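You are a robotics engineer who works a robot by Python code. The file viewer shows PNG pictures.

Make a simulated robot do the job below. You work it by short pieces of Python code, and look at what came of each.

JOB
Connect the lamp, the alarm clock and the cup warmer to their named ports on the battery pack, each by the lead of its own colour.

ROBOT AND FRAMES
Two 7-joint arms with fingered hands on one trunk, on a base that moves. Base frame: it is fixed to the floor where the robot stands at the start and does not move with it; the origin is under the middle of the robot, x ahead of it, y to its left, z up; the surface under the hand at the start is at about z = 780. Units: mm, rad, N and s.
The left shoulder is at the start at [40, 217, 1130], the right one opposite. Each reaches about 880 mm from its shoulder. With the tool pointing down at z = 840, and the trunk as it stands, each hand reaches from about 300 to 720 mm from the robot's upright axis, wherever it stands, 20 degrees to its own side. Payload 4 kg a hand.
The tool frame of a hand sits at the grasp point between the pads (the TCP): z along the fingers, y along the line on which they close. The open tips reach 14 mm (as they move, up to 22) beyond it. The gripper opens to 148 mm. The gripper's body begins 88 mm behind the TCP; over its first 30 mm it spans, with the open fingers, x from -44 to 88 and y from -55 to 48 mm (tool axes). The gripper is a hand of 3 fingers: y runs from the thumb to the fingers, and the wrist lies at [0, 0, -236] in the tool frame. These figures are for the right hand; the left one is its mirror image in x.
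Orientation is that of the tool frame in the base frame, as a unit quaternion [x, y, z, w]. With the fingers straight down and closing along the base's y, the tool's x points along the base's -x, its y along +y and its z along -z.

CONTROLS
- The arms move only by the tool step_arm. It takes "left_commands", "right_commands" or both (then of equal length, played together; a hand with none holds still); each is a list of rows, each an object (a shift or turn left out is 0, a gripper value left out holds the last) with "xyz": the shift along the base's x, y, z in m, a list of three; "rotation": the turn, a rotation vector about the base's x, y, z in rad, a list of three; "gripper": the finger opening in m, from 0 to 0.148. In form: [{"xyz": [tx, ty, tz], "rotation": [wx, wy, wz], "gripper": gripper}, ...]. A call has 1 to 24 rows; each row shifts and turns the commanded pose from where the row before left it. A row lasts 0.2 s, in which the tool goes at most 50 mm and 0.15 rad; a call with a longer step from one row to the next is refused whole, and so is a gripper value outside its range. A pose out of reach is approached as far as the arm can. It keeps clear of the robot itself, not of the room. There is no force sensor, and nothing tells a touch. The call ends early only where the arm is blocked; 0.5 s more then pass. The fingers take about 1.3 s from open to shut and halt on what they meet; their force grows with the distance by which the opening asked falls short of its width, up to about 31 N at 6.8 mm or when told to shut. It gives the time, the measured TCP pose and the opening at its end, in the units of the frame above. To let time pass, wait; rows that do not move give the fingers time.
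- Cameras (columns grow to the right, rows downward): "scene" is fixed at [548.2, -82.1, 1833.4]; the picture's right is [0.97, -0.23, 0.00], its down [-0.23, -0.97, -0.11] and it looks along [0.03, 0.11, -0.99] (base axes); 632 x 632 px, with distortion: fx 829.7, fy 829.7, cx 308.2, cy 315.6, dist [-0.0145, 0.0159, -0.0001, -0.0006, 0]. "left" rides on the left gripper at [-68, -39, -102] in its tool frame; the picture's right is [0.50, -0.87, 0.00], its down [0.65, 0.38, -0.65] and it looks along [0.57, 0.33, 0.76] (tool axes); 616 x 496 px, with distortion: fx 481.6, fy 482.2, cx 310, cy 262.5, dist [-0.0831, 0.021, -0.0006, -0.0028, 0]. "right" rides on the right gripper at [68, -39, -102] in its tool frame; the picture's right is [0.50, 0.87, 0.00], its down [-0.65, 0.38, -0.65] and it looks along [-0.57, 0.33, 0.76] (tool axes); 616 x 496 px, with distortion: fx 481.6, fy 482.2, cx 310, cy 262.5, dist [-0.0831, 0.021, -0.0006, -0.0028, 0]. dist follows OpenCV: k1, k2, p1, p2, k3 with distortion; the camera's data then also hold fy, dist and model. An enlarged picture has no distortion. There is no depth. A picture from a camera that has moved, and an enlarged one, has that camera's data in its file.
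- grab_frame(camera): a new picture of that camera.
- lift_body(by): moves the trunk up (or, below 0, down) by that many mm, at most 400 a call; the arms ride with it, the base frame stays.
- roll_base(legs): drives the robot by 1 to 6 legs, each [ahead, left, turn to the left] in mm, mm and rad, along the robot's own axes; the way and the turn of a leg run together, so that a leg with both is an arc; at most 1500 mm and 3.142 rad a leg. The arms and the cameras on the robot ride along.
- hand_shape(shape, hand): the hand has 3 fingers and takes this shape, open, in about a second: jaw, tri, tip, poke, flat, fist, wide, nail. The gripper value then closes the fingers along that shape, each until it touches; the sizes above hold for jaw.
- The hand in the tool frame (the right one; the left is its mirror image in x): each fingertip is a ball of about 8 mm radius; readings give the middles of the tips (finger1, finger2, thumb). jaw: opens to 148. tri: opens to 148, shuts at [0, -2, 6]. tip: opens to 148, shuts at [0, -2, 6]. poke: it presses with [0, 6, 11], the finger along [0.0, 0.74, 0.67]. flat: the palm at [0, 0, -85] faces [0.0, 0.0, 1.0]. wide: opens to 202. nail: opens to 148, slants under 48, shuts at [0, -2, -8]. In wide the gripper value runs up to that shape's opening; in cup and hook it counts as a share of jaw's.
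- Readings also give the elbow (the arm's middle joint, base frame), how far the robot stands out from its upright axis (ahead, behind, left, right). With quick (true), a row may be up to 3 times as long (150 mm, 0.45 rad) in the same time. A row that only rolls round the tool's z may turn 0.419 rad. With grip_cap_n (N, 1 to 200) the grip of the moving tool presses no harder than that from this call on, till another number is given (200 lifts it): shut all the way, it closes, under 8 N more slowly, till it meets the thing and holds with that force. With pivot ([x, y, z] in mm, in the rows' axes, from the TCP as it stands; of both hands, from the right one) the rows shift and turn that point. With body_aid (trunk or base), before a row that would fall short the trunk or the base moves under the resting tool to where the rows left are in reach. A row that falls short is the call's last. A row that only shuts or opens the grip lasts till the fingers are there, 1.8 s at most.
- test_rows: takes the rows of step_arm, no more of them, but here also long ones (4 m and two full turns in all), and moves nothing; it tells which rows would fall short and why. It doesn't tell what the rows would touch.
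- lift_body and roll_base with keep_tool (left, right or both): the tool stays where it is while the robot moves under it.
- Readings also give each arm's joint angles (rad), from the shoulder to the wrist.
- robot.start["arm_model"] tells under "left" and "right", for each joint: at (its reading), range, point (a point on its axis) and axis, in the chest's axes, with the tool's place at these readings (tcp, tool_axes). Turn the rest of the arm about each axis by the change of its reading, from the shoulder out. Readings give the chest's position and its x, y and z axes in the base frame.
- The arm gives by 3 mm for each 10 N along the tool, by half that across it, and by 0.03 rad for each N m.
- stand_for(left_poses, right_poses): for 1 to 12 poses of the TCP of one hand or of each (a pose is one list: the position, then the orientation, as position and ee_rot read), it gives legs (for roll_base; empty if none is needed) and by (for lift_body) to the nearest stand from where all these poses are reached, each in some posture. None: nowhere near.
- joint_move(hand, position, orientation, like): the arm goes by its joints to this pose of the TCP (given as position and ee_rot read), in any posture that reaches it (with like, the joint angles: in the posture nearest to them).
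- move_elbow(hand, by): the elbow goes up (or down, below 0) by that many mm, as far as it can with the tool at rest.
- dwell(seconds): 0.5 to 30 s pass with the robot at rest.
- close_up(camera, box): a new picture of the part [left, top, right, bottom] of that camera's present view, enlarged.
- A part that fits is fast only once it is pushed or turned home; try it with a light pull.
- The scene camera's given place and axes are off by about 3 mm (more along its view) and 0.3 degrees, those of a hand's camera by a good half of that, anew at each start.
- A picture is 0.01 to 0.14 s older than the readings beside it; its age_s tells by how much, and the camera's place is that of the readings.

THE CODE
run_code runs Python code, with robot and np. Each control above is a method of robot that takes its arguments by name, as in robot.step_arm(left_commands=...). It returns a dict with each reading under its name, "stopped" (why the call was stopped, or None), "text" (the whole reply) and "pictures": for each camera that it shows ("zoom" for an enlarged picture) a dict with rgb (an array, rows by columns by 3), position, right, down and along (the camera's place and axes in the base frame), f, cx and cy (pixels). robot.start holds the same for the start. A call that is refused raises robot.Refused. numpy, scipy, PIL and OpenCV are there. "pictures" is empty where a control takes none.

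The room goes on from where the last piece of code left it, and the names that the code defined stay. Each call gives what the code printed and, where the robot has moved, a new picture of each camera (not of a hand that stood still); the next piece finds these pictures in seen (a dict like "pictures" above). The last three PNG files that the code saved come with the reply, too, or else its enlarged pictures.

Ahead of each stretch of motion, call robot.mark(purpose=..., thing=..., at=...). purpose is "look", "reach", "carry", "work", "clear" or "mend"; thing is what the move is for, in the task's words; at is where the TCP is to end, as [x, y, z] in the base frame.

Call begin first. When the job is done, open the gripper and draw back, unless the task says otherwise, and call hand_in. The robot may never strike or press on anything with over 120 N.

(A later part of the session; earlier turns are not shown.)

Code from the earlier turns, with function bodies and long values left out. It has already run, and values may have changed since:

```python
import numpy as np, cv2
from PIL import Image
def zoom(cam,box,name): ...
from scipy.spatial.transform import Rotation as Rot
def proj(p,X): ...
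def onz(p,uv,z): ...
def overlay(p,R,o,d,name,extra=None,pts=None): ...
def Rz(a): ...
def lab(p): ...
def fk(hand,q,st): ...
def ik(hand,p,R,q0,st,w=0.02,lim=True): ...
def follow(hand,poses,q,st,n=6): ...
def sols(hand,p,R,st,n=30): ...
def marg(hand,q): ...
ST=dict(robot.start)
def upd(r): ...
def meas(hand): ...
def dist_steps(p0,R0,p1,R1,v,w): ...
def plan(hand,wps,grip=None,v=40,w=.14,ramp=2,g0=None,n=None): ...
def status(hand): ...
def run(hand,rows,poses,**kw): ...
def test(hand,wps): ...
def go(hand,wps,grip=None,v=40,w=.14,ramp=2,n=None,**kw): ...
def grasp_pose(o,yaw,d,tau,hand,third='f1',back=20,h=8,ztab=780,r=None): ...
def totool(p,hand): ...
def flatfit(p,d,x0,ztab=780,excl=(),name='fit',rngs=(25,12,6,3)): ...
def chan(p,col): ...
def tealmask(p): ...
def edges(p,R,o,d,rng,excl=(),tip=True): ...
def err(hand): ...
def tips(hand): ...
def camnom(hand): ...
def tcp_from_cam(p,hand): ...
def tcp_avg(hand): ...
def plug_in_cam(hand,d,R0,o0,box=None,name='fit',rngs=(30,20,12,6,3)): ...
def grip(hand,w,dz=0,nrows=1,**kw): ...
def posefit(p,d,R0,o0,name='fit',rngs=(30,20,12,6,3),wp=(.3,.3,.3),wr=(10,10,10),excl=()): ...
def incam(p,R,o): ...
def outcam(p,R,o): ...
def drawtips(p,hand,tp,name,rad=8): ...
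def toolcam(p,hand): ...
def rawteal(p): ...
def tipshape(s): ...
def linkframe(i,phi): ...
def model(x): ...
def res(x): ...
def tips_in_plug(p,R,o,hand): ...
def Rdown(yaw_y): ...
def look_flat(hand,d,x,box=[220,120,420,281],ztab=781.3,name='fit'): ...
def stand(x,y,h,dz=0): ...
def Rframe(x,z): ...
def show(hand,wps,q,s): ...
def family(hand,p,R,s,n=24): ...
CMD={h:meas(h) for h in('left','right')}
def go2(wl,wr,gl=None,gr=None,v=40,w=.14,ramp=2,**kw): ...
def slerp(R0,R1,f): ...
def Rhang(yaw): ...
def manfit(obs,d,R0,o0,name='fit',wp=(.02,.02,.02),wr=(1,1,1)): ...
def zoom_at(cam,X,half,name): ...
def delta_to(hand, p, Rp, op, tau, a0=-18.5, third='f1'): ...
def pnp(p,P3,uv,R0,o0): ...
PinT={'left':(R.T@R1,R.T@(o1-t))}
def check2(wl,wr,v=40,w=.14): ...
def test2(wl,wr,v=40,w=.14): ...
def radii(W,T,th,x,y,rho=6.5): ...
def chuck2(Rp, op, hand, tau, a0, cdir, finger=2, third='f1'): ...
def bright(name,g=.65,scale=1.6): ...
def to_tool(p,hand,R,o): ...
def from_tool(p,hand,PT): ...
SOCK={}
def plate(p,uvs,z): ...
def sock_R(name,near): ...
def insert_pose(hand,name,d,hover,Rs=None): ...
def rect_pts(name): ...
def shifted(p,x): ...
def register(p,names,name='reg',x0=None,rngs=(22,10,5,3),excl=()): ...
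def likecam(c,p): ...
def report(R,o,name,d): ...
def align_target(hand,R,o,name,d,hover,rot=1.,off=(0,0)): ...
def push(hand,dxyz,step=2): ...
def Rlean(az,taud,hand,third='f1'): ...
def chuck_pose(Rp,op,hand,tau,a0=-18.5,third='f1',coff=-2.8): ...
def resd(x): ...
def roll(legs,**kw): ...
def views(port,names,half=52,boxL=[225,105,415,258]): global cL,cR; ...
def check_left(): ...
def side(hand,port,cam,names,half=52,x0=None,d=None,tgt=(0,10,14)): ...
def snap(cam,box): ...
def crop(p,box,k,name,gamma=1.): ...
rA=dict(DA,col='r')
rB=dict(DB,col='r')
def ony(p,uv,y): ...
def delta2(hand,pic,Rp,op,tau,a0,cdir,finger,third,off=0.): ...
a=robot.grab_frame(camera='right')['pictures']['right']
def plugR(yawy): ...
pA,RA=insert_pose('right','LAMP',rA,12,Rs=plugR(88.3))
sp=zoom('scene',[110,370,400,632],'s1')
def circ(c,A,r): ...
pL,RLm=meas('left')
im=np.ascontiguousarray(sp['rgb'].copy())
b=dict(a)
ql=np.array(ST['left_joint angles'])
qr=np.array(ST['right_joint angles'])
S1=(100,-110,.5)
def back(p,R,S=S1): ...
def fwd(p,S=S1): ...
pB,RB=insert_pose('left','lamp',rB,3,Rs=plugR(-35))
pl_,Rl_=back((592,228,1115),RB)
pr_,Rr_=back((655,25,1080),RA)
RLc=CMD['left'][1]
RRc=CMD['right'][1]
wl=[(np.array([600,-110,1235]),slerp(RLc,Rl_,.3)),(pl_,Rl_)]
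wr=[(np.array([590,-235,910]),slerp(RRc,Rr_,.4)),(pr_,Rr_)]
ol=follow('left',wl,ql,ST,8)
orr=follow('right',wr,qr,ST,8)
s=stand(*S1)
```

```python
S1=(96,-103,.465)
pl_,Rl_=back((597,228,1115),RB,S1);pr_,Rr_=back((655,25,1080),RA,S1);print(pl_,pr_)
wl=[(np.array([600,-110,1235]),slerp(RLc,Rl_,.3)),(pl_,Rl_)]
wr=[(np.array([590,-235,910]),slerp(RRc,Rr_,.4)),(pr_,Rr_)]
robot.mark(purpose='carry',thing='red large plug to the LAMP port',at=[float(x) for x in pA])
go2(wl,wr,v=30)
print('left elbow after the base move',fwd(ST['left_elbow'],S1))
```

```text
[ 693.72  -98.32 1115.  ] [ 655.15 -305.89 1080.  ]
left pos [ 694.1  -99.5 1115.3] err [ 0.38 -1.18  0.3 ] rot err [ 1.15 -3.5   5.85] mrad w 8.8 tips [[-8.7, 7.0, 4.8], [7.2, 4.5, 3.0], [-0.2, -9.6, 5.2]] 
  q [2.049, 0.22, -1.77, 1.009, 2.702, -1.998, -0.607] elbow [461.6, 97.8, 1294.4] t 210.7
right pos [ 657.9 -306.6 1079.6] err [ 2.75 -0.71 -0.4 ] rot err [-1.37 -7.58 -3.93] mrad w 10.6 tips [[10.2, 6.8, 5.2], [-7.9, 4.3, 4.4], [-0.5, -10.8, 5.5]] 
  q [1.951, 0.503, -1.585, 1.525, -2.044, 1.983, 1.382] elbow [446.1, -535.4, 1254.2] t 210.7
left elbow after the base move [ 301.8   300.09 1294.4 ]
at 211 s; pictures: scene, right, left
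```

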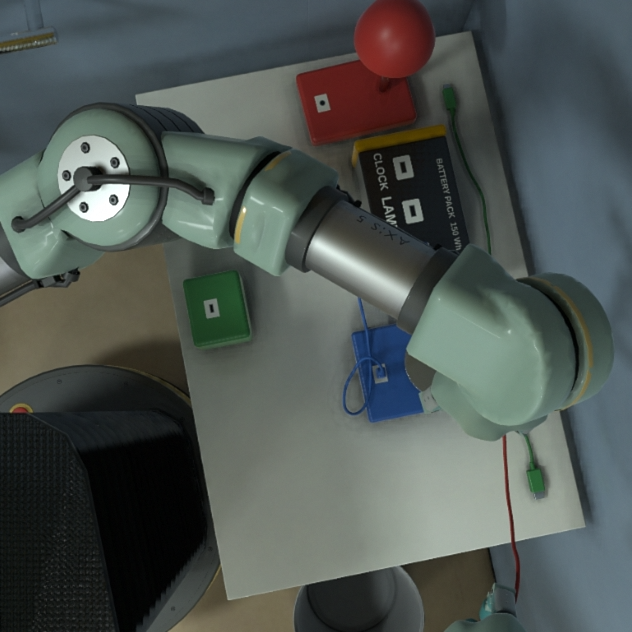

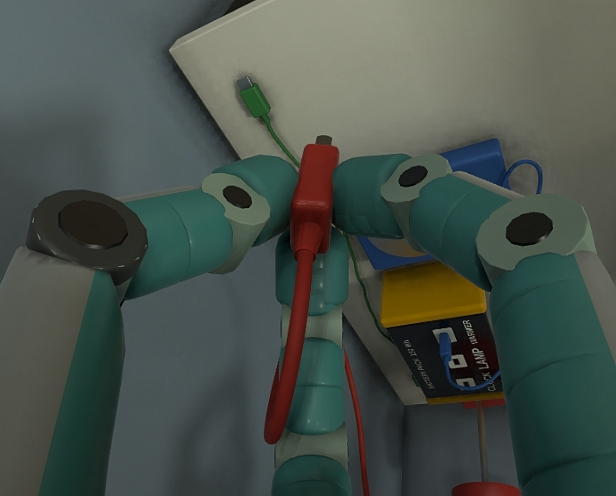

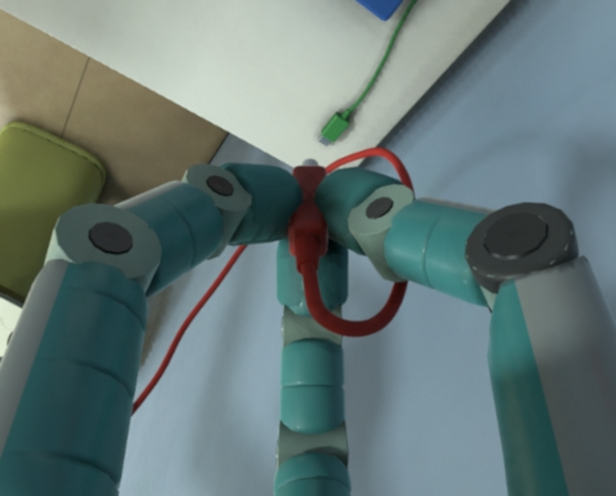

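```python
r=roll([[13,67,.462]]);status('left');status('right');print(ST['stands out'],ST['chest position'])
```

```text
base [91.5, -100.2, 0.468] None
left pos [ 593.8  228.  1115.3] err [-0.49  0.22 -0.21] rot err [0. 0. 0.] mrad w 8.8 tips [[-8.7, 7.0, 4.8], [7.2, 4.5, 3.0], [-0.2, -9.6, 5.2]] 
  q [2.049, 0.22, -1.77, 1.009, 2.702, -1.998, -0.607] elbow [298.2, 298.0, 1290.6] t 213.2
right pos [ 655.    27.2 1079.4] err [ 0.04 -1.13  0.69] rot err [0. 0. 0.] mrad w 10.6 tips [[10.2, 6.8, 5.2], [-7.9, 4.3, 4.4], [-0.5, -10.8, 5.5]] 
  q [1.951, 0.501, -1.585, 1.527, -2.042, 1.983, 1.382] elbow [571.0, -269.4, 1256.7] t 213.2
[640.0, 276.0, 342.0, 433.0] [99.2, -101.0, 1129.8]
at 213 s; pictures: scene, right, left
```

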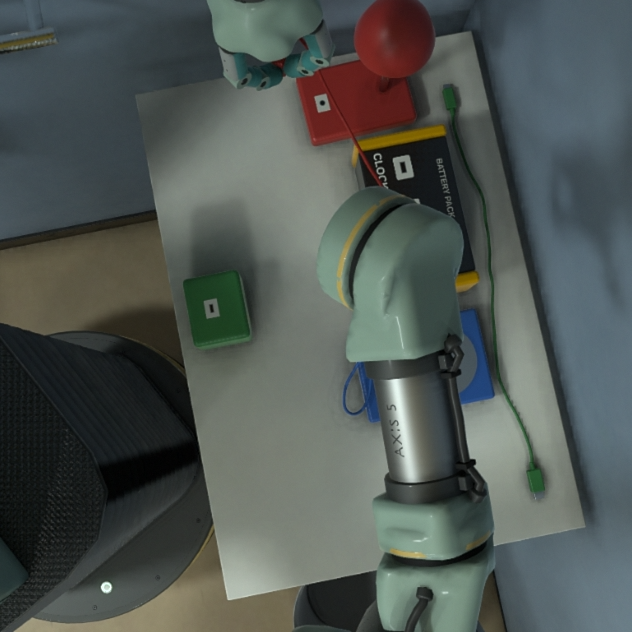

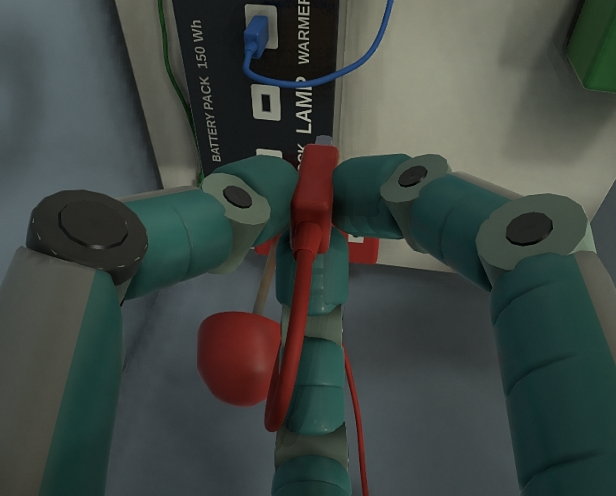

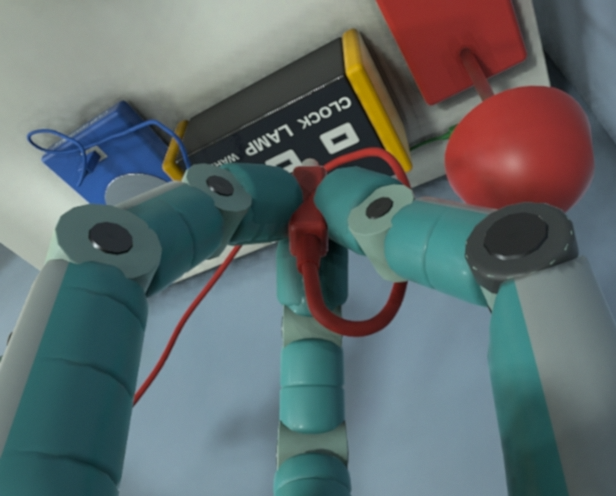

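```python
z=zoom_at('right',SOCK['LAMP']+[0,-10,0],80,'k1')
c=register(z,['LAMP','WARMER'],'r1')
t_true,R_true=tcp_from_cam(c,'right');t_read,R_read=tcp_from_cam(z,'right');print(t_true-t_read,Rot.from_matrix(R_true@R_read.T).as_rotvec()*1000)
print('port as seen', onz(z,proj(c,SOCK['LAMP'])[0],855)-SOCK['LAMP'])
h=zoom('right',[230,115,390,275],'h1')
R5,o5=from_tool(h,'right',PinT['right'])
R6,o6=posefit(h,rA,R5,o5,'fit2',rngs=(10,6,3));print(to_tool(h,'right',R6,o6),PinT['right'])
```

```text
reg [ 2.49  3.53 -1.78  1.32 -0.47  2.66] n 73 med 0.5049908568094511
[ 2.3   3.69 -1.65] [ 1.32 -0.47  2.66]
port as seen [-1.77 -3.3   0.  ]
h1 (500, 616, 3) {'position': array([ 639.7,  -60.4, 1168.8]), 'right': array([-0.99,  0.02, -0.15]), 'down': array([-0.1 ,  0.67,  0.73]), 'along': array([ 0.11,  0.74, -0.66]), 'f': 1493.4, 'cx': 307.2, 'cy': 461.5, 'age_s': 0.025}
fit [ 0.09 -0.01  0.12  4.04 -3.66  4.15] med res 0.5000000000000053 n 120
(array([[ 0.12, -0.89, -0.44],
       [ 0.05,  0.45, -0.89],
       [ 0.99,  0.09,  0.1 ]]), array([ 9.1 , -1.74, 20.18])) (array([[ 0.18, -0.87, -0.47],
       [ 0.06,  0.49, -0.87],
       [ 0.98,  0.12,  0.14]]), array([ 9.13, -1.64, 20.07]))
at 213 s; pictures: r1.png, h1.png, fit2.png
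```

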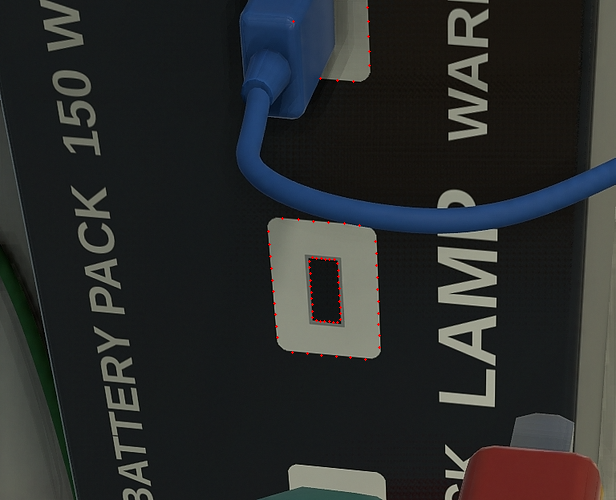

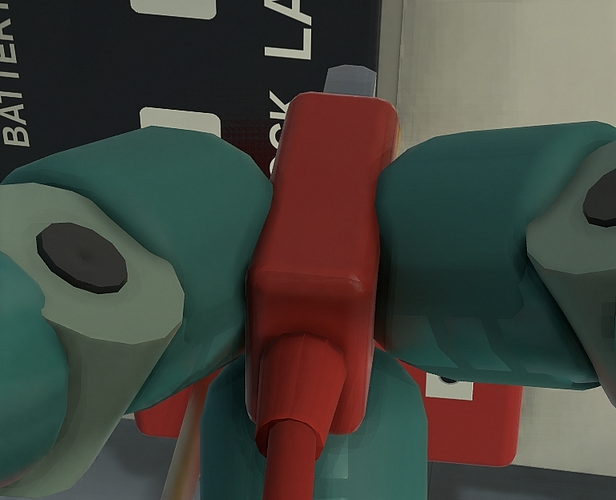

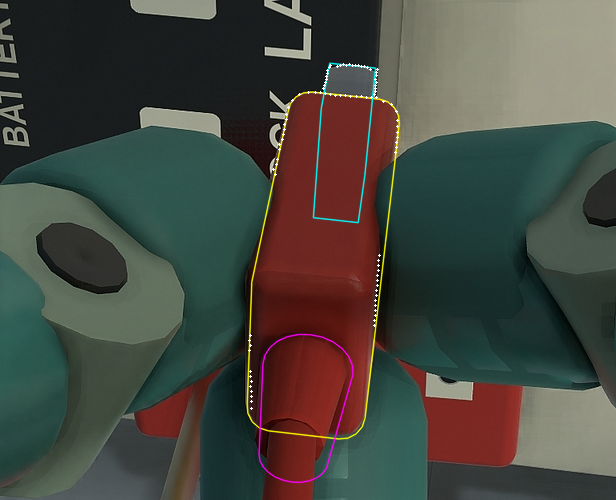

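```python
B=[(288,101),(299,92.5),(340,95),(386,99),(396,107),(398,135),(279,140),(272,175),(247,275),(246,340),(247,410),(378,290),(373,350),(365,420),(354,433),(330,432)]
T=[(326,73),(338,66.5),(352,65),(366,67),(377,72),(375,94),(323,91)]
R5,o5=manfit([(h,B,T)],rA,R6,o6,'fit')
print(tips_in_plug(h,R5,o5,'right'));PT=to_tool(h,'right',R5,o5);print(PT);PinT['right']=PT
pA,RA=insert_pose('right','LAMP',rA,14,Rs=plugR(88.3));pA=pA+[-1.5,-2.5,0];print(pA)
wr=[(pA+[-12,-22,110],RA),(pA+[0,0,40],RA),(pA,RA)]
wl=[(np.array([612,250,965]),CMD['left'][1])]
check2(wl,wr,v=25);test2(wl,wr,v=25)
```

```text
o [ 654.71   22.55 1057.66] axis [ 0.04  0.07 -1.  ] c [ 1.   -0.05  0.03] yaw c deg -2.7 rms 1.29 sd [0.54 0.33 0.06 0.81 0.35 1.01]
[[-13.14   2.77  -9.55]
 [-15.94  17.54   0.87]
 [-15.19   4.03  10.91]]
(array([[ 0.1 , -0.88, -0.46],
       [ 0.07,  0.47, -0.88],
       [ 0.99,  0.06,  0.11]]), array([ 9.6 , -1.96, 19.14]))
[723.5  128.   898.02]
rows 12 tcp dist [212. 208. 202. 194. 186. 180. 175. 173. 173. 173. 175. 177. 178.] 
min arm gap 162.66008614885982 max left elbow y 327.8548180994664 ik err [0. 0.] margins [0.16 0.53]
['every row is in reach']
at 213 s; pictures: scene, fit.png
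```

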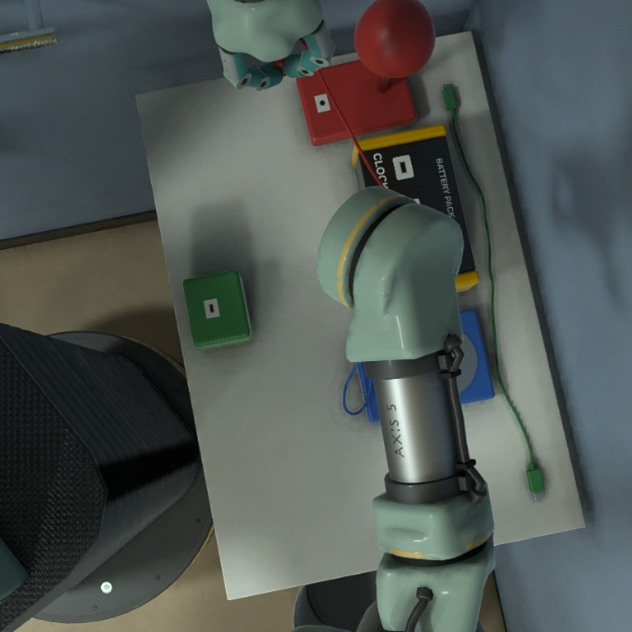

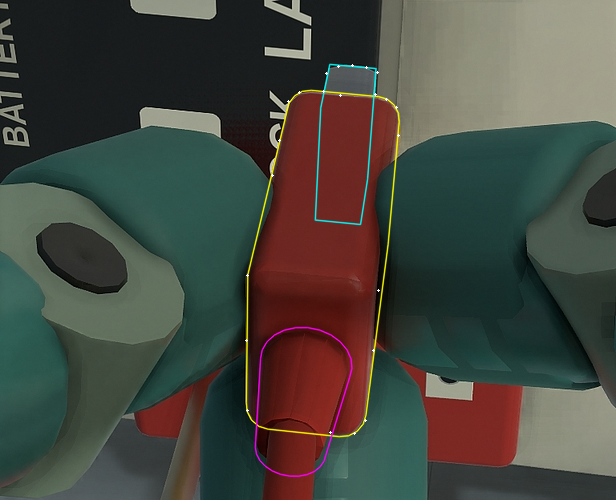

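```python
wl=[(np.array([632,250,985]),CMD['left'][1])]
check2(wl,wr,v=25)
go2(wl,wr,v=25);upd(robot.dwell(seconds=.5))
h=zoom('right',[220,70,400,250],'h1')
c=register(h,['LAMP'],'r1')
```

```text
rows 12 tcp dist [212. 208. 202. 193. 185. 177. 171. 169. 168. 168. 171. 174. 176.] 
min arm gap 150.6999721047102 max left elbow y 305.4462400495227 ik err [0. 0.] margins [0.16 0.53]
left pos [630.6 251.8 983.9] err [-1.4  1.8 -1.1] rot err [-3.99  0.03 -0.19] mrad w 8.7 tips [[-8.7, 7.0, 4.8], [7.2, 4.5, 3.0], [-0.2, -9.6, 5.2]] 
  q [1.812, 0.209, -1.766, 0.965, 2.431, -1.777, -0.766] elbow [326.0, 309.5, 1207.1] t 216.8
right pos [723.7 127.9 898.2] err [ 0.2  -0.1   0.18] rot err [ 0.02 -5.01  0.64] mrad w 10.6 tips [[10.2, 6.8, 5.2], [-7.9, 4.3, 4.4], [-0.5, -10.8, 5.5]] 
  q [1.627, 0.152, -1.679, 0.899, -2.089, 1.721, 1.203] elbow [563.3, -138.0, 1145.7] t 216.8
h1 (500, 616, 3) {'position': array([713.8,  44.4, 995.9]), 'right': array([-0.99, -0.01, -0.12]), 'down': array([-0.09,  0.72,  0.69]), 'along': array([ 0.08,  0.69, -0.72]), 'f': 1317.2, 'cx': 306.9, 'cy': 534.5, 'age_s': 0.024}
reg [ 0.77  4.6  -4.18  0.6  -0.25  0.36] n 48 med 0.2041818171285907
at 217 s; pictures: scene, right, left, h1.png, r1.png
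```

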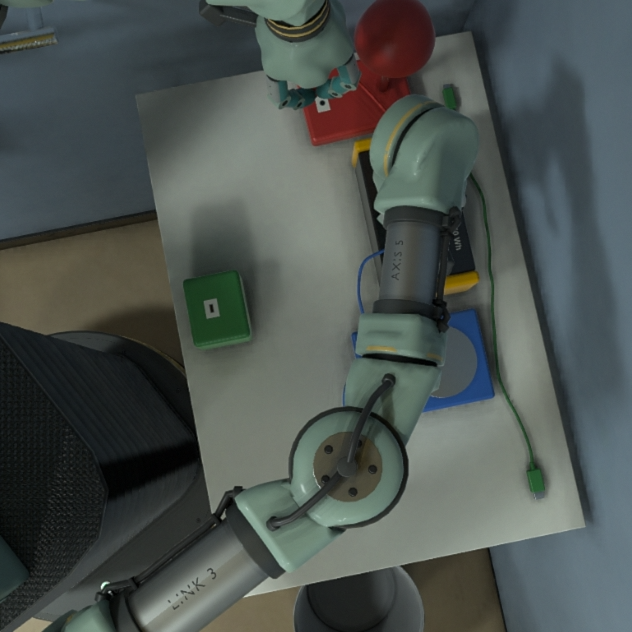

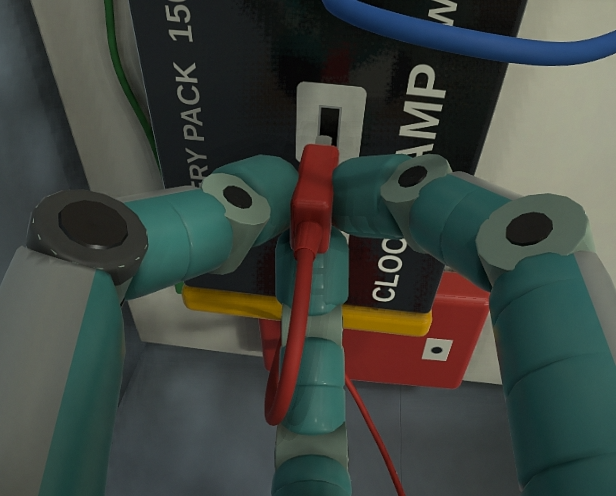

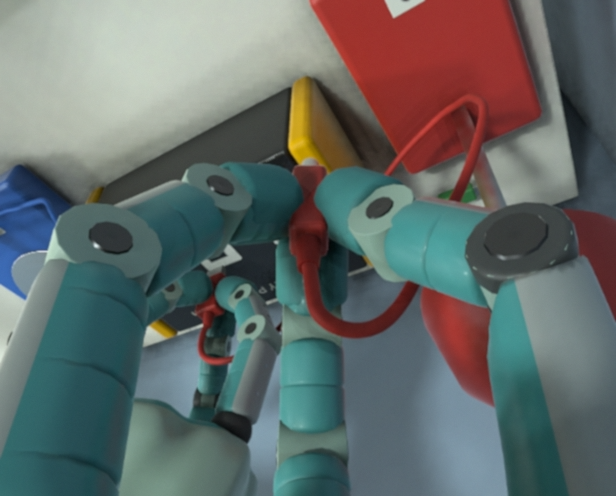

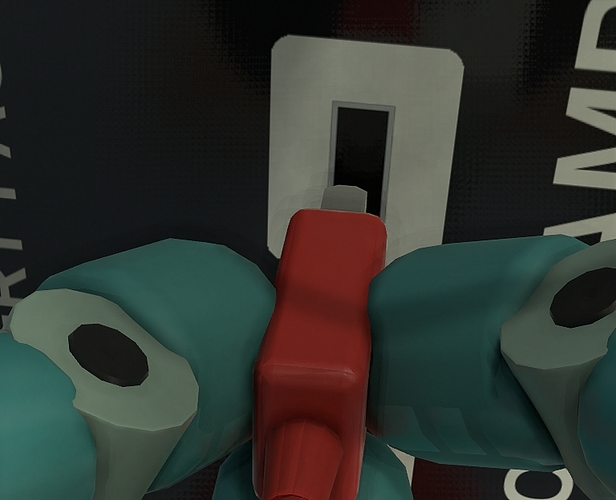

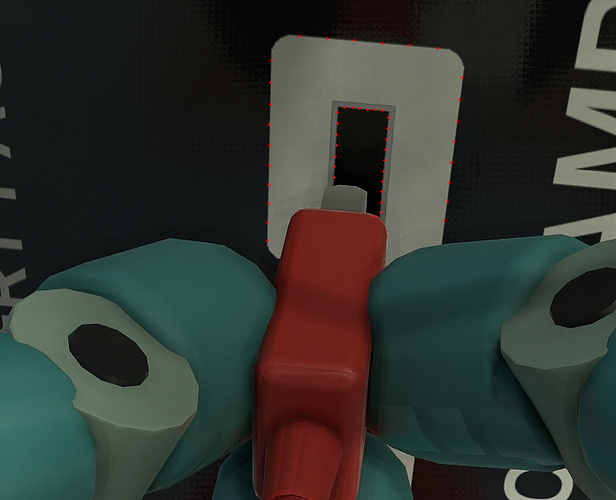

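```python
hl=zoom('left',[160,235,280,332],'hl')
h2=zoom('right',[230,115,390,275],'h2')
```

```text
hl (500, 616, 3) {'position': array([ 555.5,  296.8, 1075.5]), 'right': array([ 0.51,  0.86, -0.01]), 'down': array([ 0.58, -0.34,  0.74]), 'along': array([ 0.63, -0.38, -0.68]), 'f': 2450.3, 'cx': 768.6, 'cy': 142.4, 'age_s': 0.029}
h2 (500, 616, 3) {'position': array([713.8,  44.4, 995.9]), 'right': array([-0.99, -0.01, -0.12]), 'down': array([-0.09,  0.72,  0.69]), 'along': array([ 0.08,  0.69, -0.72]), 'f': 1493.4, 'cx': 307.2, 'cy': 461.5, 'age_s': 0.024}
at 217 s; pictures: hl.png, h2.png
```

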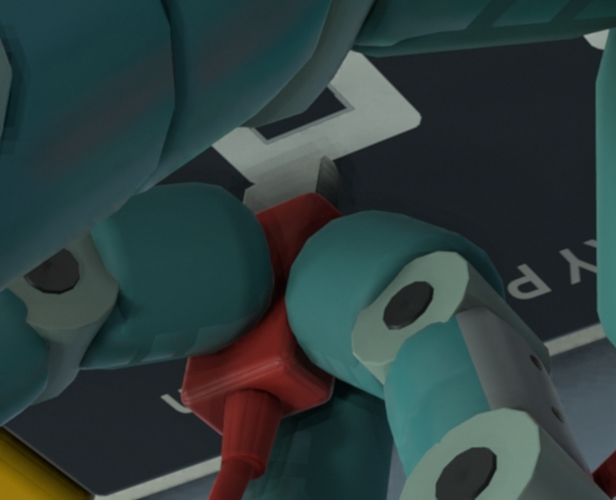

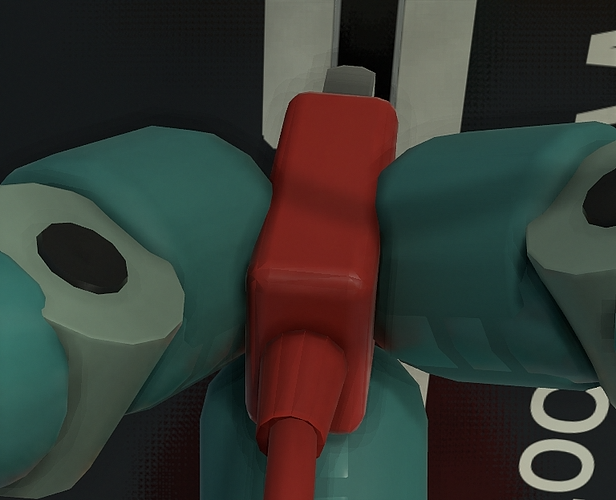

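```python
cl=register(hl,['LAMP'],'r1',excl=[np.array([(0,0),(616,0),(616,30),(355,45),(205,150),(0,300)]),np.array([(235,165),(345,150),(360,500),(0,500),(0,200)])])
c2=likecam(c,h2)
B2=[(288,101),(299,92.5),(340,95),(386,99),(396,107),(398,135),(279,140),(272,175),(247,275),(246,340),(247,410),(378,290),(373,350),(365,420),(354,433),(330,432)]
T2=[(326,73),(338,66.5),(352,65),(366,67),(377,72),(375,94),(323,91)]
Bl=[(262,211),(285,201),(312,193),(322,196),(340,213),(186,362),(181,398),(187,411),(205,423),(290,415),(324,402),(333,390)]
Tl=[(324,156),(333,163),(338,195),(300,161),(270,175),(247,188),(243,203)]
R0,o0=from_tool(c2,'right',PinT['right'])
R,o=manfit([(cl,Bl,Tl),(c2,B2,T2)],rA,R0,o0,'fit');report(R,o,'LAMP',rA);report(R0,o0,'LAMP',rA)
```

```text
reg [ 0.03  0.16  0.33  0.17 -0.95 -0.41] n 28 med 0.3075430690496601
o [724.68 124.12 875.35] axis [ 0. -0. -1.] c [ 1.   -0.03  0.  ] yaw c deg -1.7 rms 1.36 sd [0.06 0.05 0.05 0.73 0.26 0.47]
tip - socket [ 0.52  1.9  11.15] rot needed deg [0.1  0.22 0.05]
tip - socket [ 0.53  2.23 10.62] rot needed deg [-0.04  0.23 -0.09]
at 217 s; pictures: r1.png, fit.png
```

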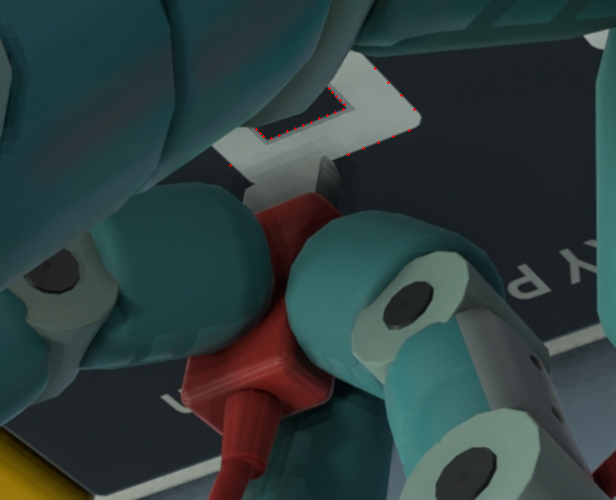

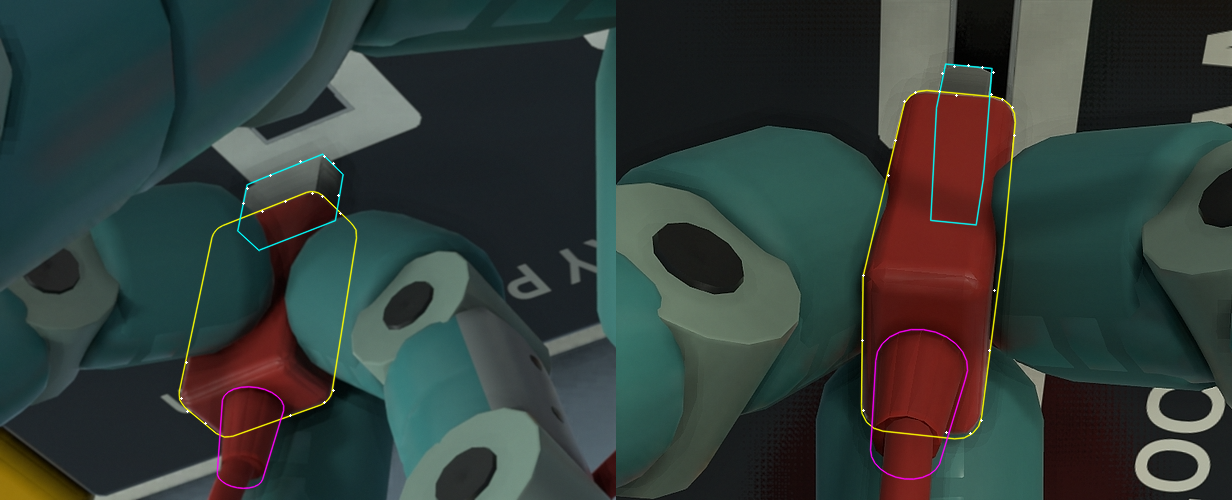

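```python
p,Rn,Re,oe=align_target('right',R,o,'LAMP',rA,2,rot=0)
go('right',[(p,Rn)],v=6,ramp=0);upd(robot.dwell(seconds=.5))
exl=[np.array([(0,0),(616,0),(616,30),(355,45),(205,150),(0,300)]),np.array([(235,125),(345,110),(360,500),(0,500),(0,200)])]
hl=zoom('left',[160,235,280,332],'hl');h=zoom('right',[220,70,400,250],'h1')
cl=register(hl,['LAMP'],None,excl=exl);c=register(h,['LAMP'],None)
def both(cs,R,o,d,name='ov'):
    ims=[overlay(p,R,o,d,None) for p in cs];hh=min(i.shape[0] for i in ims);Image.fromarray(np.hstack([i[:hh] for i in ims])).save(name+'.png')
PinT['right']=to_tool(c2,'right',R,o)
R1,o1=from_tool(c,'right',PinT['right']);report(R1,o1,'LAMP',rA)
both([cl,c],Re,oe,rA)
```

```text
right pos [723.6 124.2 889.8] err [ 0.62 -1.9   0.93] rot err [ 0.02 -5.01  0.64] mrad w 10.6 tips [[10.2, 6.8, 5.2], [-7.9, 4.3, 4.4], [-0.5, -10.8, 5.5]] 
  q [1.611, 0.161, -1.679, 0.916, -2.094, 1.707, 1.218] elbow [567.1, -138.4, 1141.1] t 218.0
hl (500, 616, 3) {'position': array([ 555.5,  296.7, 1075.5]), 'right': array([ 0.51,  0.86, -0.01]), 'down': array([ 0.58, -0.34,  0.74]), 'along': array([ 0.63, -0.38, -0.68]), 'f': 2450.3, 'cx': 768.6, 'cy': 142.4, 'age_s': 0.027}
h1 (500, 616, 3) {'position': array([712.1,  43.2, 986.9]), 'right': array([-0.99, -0.01, -0.12]), 'down': array([-0.09,  0.72,  0.69]), 'along': array([ 0.08,  0.69, -0.72]), 'f': 1317.2, 'cx': 306.9, 'cy': 534.5, 'age_s': 0.023}
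reg [ 0.48 -0.28 -0.05  0.34 -0.65 -0.11] n 13 med 0.7535061822795694
reg [ 1.5   4.15 -4.13  0.07 -0.58  0.41] n 32 med 0.25615170709640817
tip - socket [-0.42  0.05  2.09] rot needed deg [0.18 0.22 0.08]
at 218 s; pictures: scene, right, hl.png, h1.png, ov.png
```

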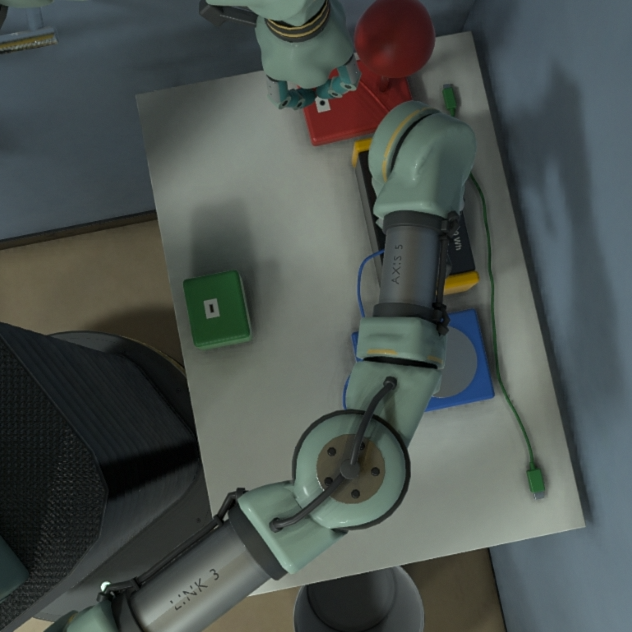

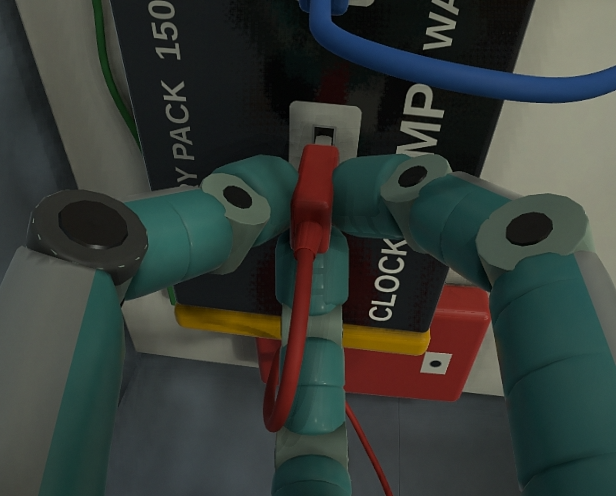

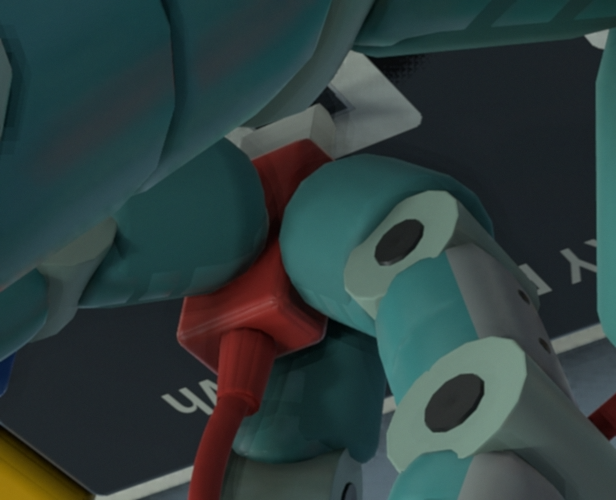

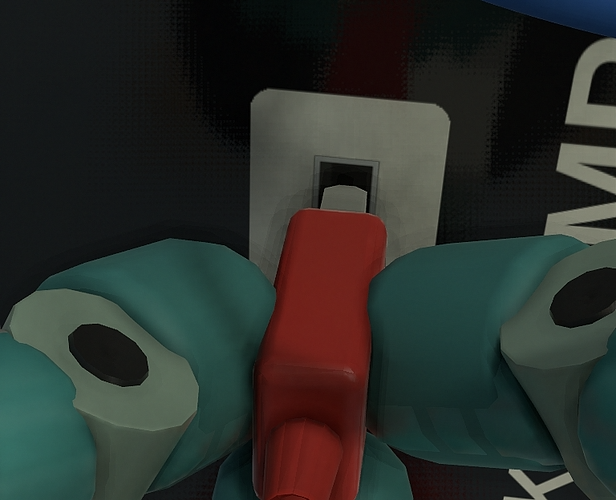

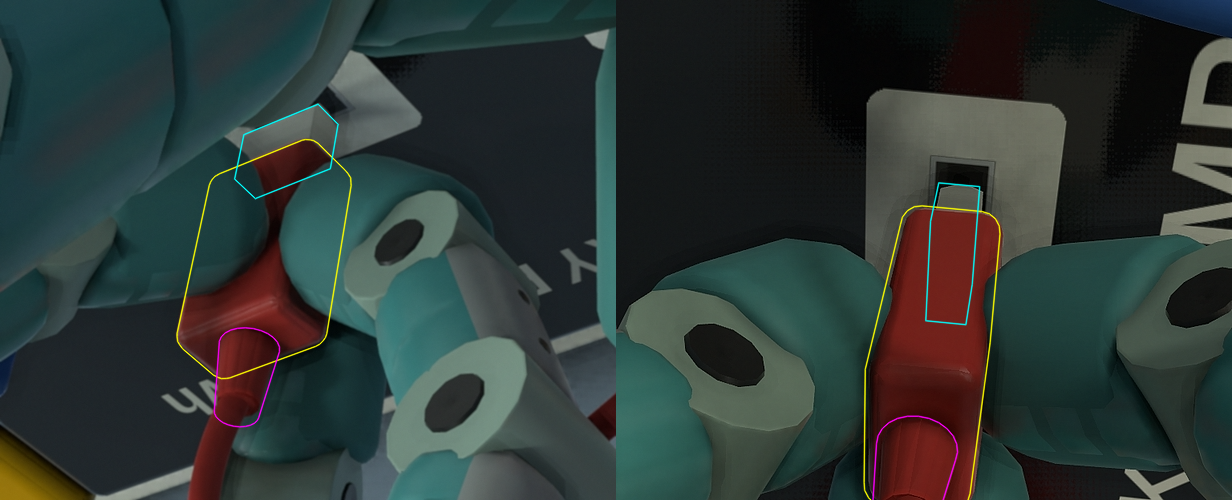

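```python
robot.mark(purpose='work',thing='press red large plug into the LAMP port',at=[float(x) for x in CMD['right'][0]+[0,0,-12]])
p=CMD['right'][0]
go('right',[(p+[.3,0,-1.5],None),(p+[.3,0,-9],None)],v=2,ramp=0)
hl=zoom('left',[160,215,280,312],'hl');h=zoom('right',[230,100,390,260],'h1')
```

```text
right pos [724.  125.4 884. ] err [ 0.72 -0.7   4.13] rot err [ 1.03 -6.73  0.65] mrad w 10.7 tips [[9.5, 6.9, 4.7], [-7.9, 4.3, 4.4], [-0.5, -10.8, 5.5]] 
  q [1.6, 0.159, -1.679, 0.913, -2.098, 1.695, 1.223] elbow [565.3, -138.7, 1137.5] t 219.7
hl (500, 616, 3) {'position': array([ 555.2,  296.7, 1075.7]), 'right': array([ 0.51,  0.86, -0.01]), 'down': array([ 0.58, -0.34,  0.74]), 'along': array([ 0.63, -0.38, -0.68]), 'f': 2454.0, 'cx': 768.9, 'cy': 244.9, 'age_s': 0.033}
h1 (500, 616, 3) {'position': array([711.9,  41.5, 980.3]), 'right': array([-0.99, -0.01, -0.12]), 'down': array([-0.09,  0.72,  0.69]), 'along': array([ 0.08,  0.69, -0.72]), 'f': 1490.1, 'cx': 307.1, 'cy': 508.2, 'age_s': 0.029}
at 220 s; pictures: scene, right, hl.png, h1.png
```

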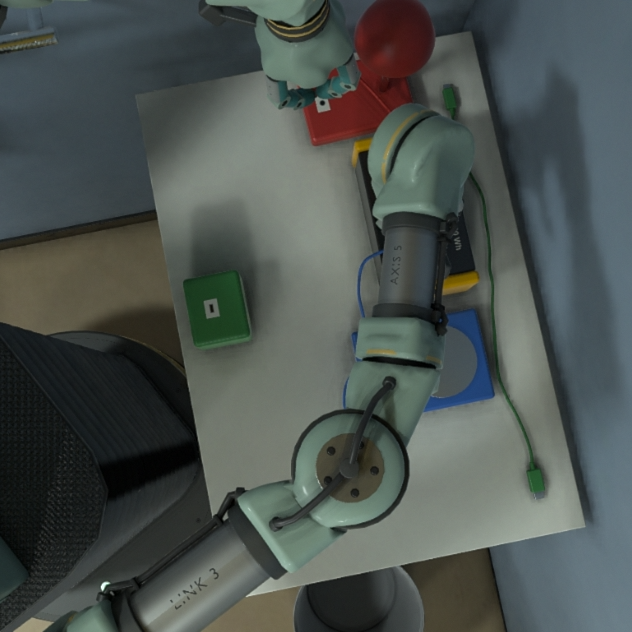

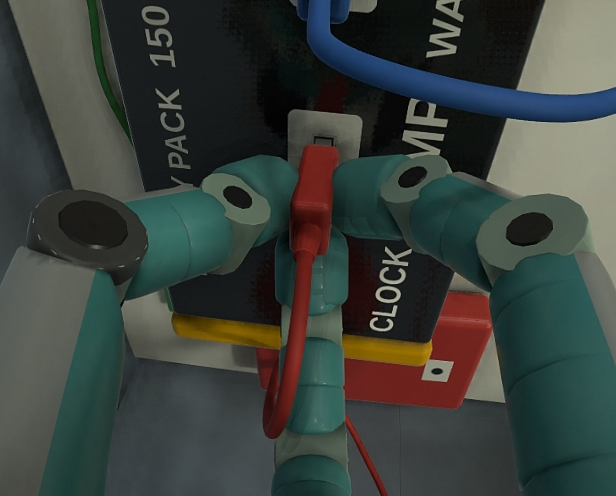

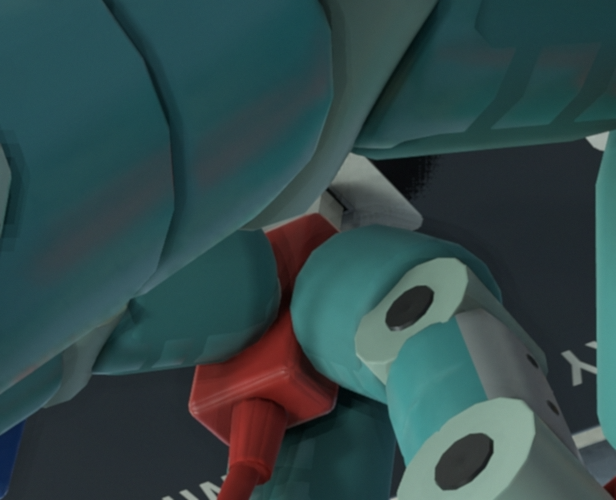

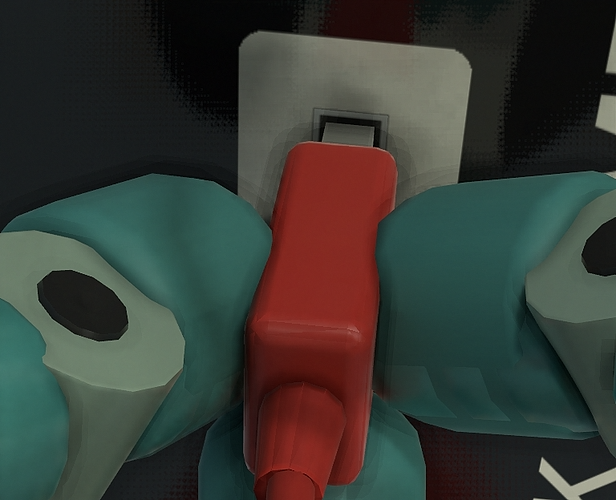

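```python
p=CMD['right'][0]
go('right',[(p+[0,0,-8],None)],v=1.6,ramp=0,grip=0,grip_cap_n=18)
hl=zoom('left',[160,215,280,312],'hl');h=zoom('right',[230,100,390,260],'h1')
```

```text
right pos [723.7 125.2 876.9] err [ 0.42 -0.9   5.03] rot err [-1.7  -6.02  0.51] mrad w 10.8 tips [[9.6, 7.7, 3.6], [-7.2, 3.9, 2.4], [0.0, -9.7, 5.5]] 
  q [1.588, 0.154, -1.679, 0.904, -2.1, 1.684, 1.225] elbow [564.8, -136.8, 1131.9] t 221.3
hl (500, 616, 3) {'position': array([ 555.4,  296.7, 1075.4]), 'right': array([ 0.51,  0.86, -0.01]), 'down': array([ 0.58, -0.34,  0.74]), 'along': array([ 0.63, -0.38, -0.68]), 'f': 2454.0, 'cx': 768.9, 'cy': 244.9, 'age_s': 0.031}
h1 (500, 616, 3) {'position': array([711.5,  42.6, 973.6]), 'right': array([-0.99, -0.01, -0.12]), 'down': array([-0.09,  0.72,  0.69]), 'along': array([ 0.08,  0.69, -0.72]), 'f': 1490.1, 'cx': 307.1, 'cy': 508.2, 'age_s': 0.027}
at 221 s; pictures: scene, right, hl.png, h1.png
```

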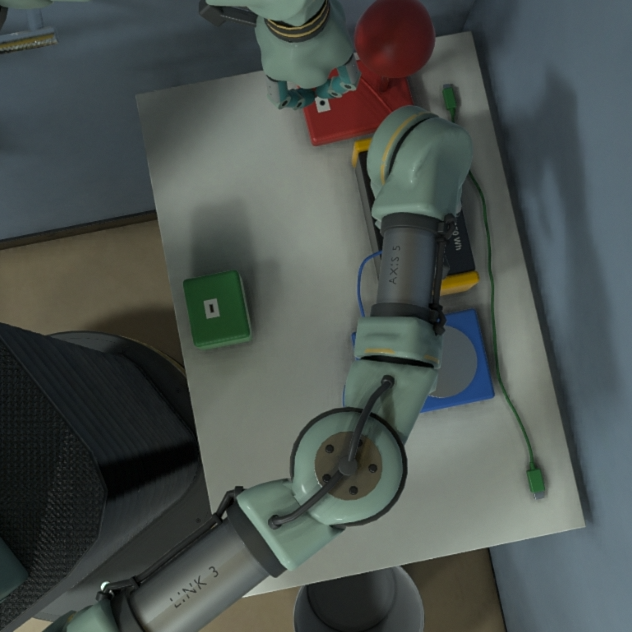

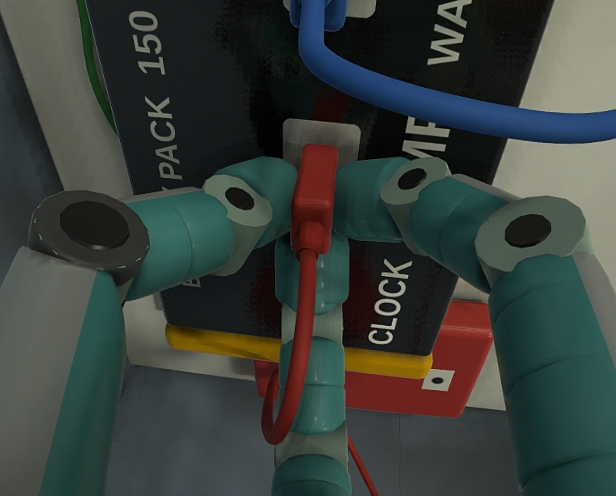

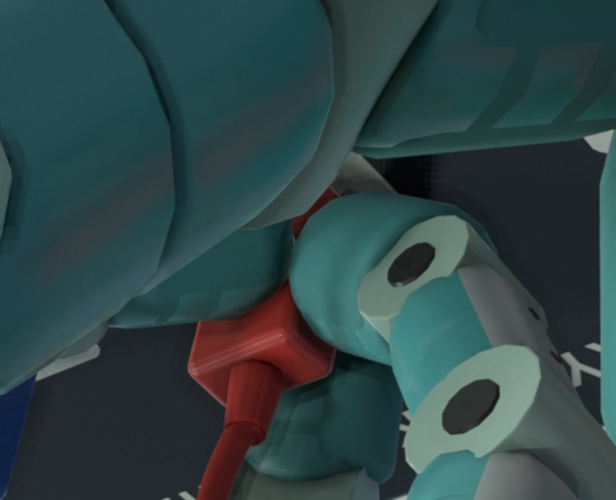

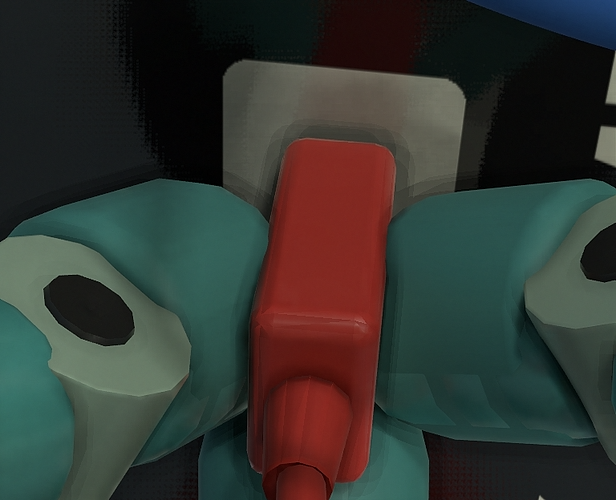

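```python
a0=hl;b0_=h
push('right',np.array([0,0,-2.5]),step=1.25)
a1=robot.close_up(camera='left',box=[160,215,280,312])['pictures']['zoom'];b1=robot.close_up(camera='right',box=[230,100,390,260])['pictures']['zoom']
robot.mark(purpose='work',thing='light pull on red large plug',at=[float(x) for x in CMD['right'][0]+[0,0,8.5]])
push('right',np.array([0,0,8.5]),step=2.2)
a2=robot.close_up(camera='left',box=[160,215,280,312])['pictures']['zoom'];b2=robot.close_up(camera='right',box=[230,100,390,260])['pictures']['zoom']
Image.fromarray(np.vstack([np.hstack([x['rgb'][130:460,150:450] for x in(a0,a1,a2)]),np.hstack([x['rgb'][30:300,190:490] for x in(b0_,b1,b2)])])).save('cmp.png')
```

```text
right pos [723.6 125.1 876.4] err [ 0.32 -1.    7.03] rot err [ 0.91 -6.72  2.37] mrad w 10.8 tips [[9.1, 8.1, 4.0], [-7.2, 3.9, 2.4], [0.0, -9.7, 5.5]] 
  q [1.587, 0.155, -1.679, 0.906, -2.101, 1.681, 1.227] elbow [564.7, -140.6, 1130.9] t 222.0
right pos [723.9 124.9 877.3] err [ 0.62 -1.2  -0.57] rot err [-2.12 -1.55  2.34] mrad w 10.3 tips [[9.1, 8.1, 4.0], [-7.2, 3.9, 2.4], [0.0, -9.7, 5.5]] 
  q [1.592, 0.157, -1.681, 0.909, -2.098, 1.688, 1.225] elbow [566.3, -140.7, 1132.0] t 223.0
at 223 s; pictures: scene, cmp.png
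```

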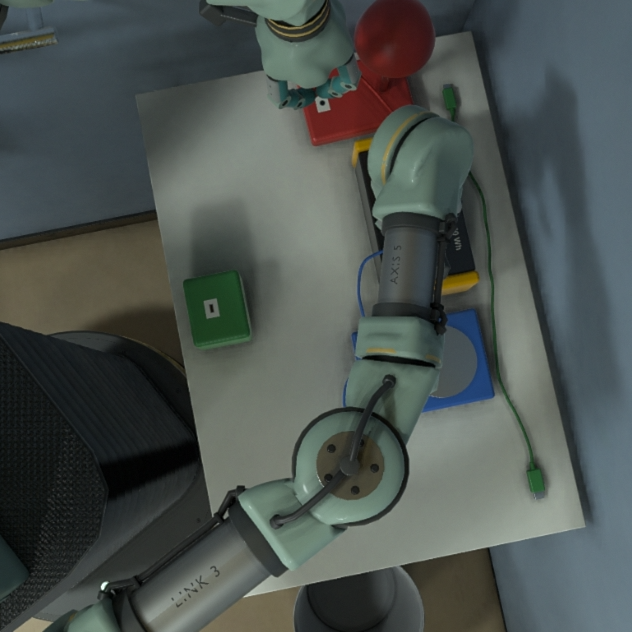

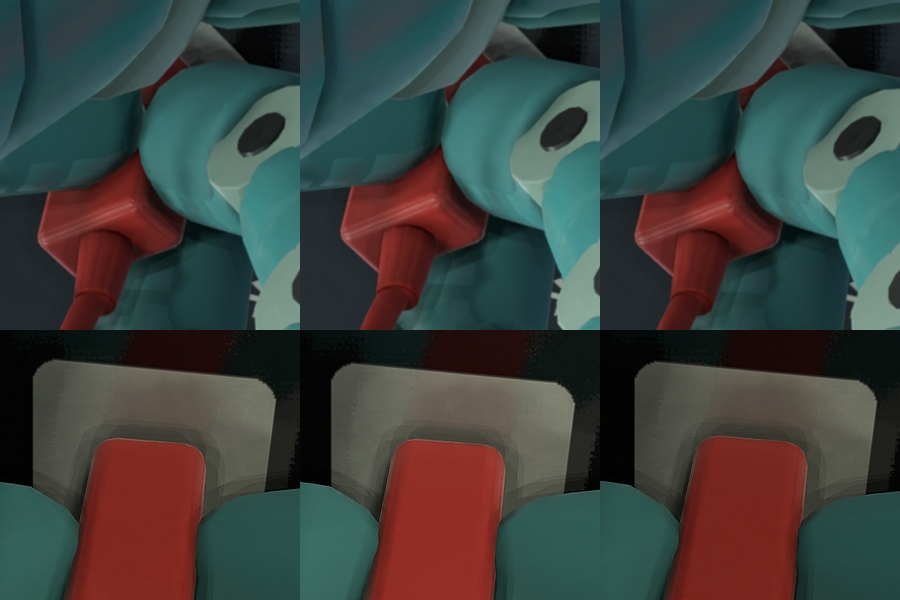

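```python
Image.fromarray(b2['rgb']).save('b2.png')
c=register(b2,['LAMP'],None)
Rs=plugR(88.3)
R1,o1=posefit(c,rA,Rs,SOCK['LAMP']+[0,0,.3],'fit2',rngs=(10,6,3));report(R1,o1,'LAMP',rA)
both([c,likecam(cl,a2)],Rs,SOCK['LAMP']+[0,0,0.],rA)
```

```text
reg [ 0.62  3.55  2.88  1.4  -0.22 -0.1 ] n 12 med 0.289978476333453
fit [-4.04 -0.85 -1.   -1.01 -2.59 13.25] med res 0.14947252620712725 n 79
tip - socket [-0.75  0.39 -4.77] rot needed deg [-7.54  1.71 -0.58]
at 223 s; pictures: b2.png, fit2.png, ov.png
```

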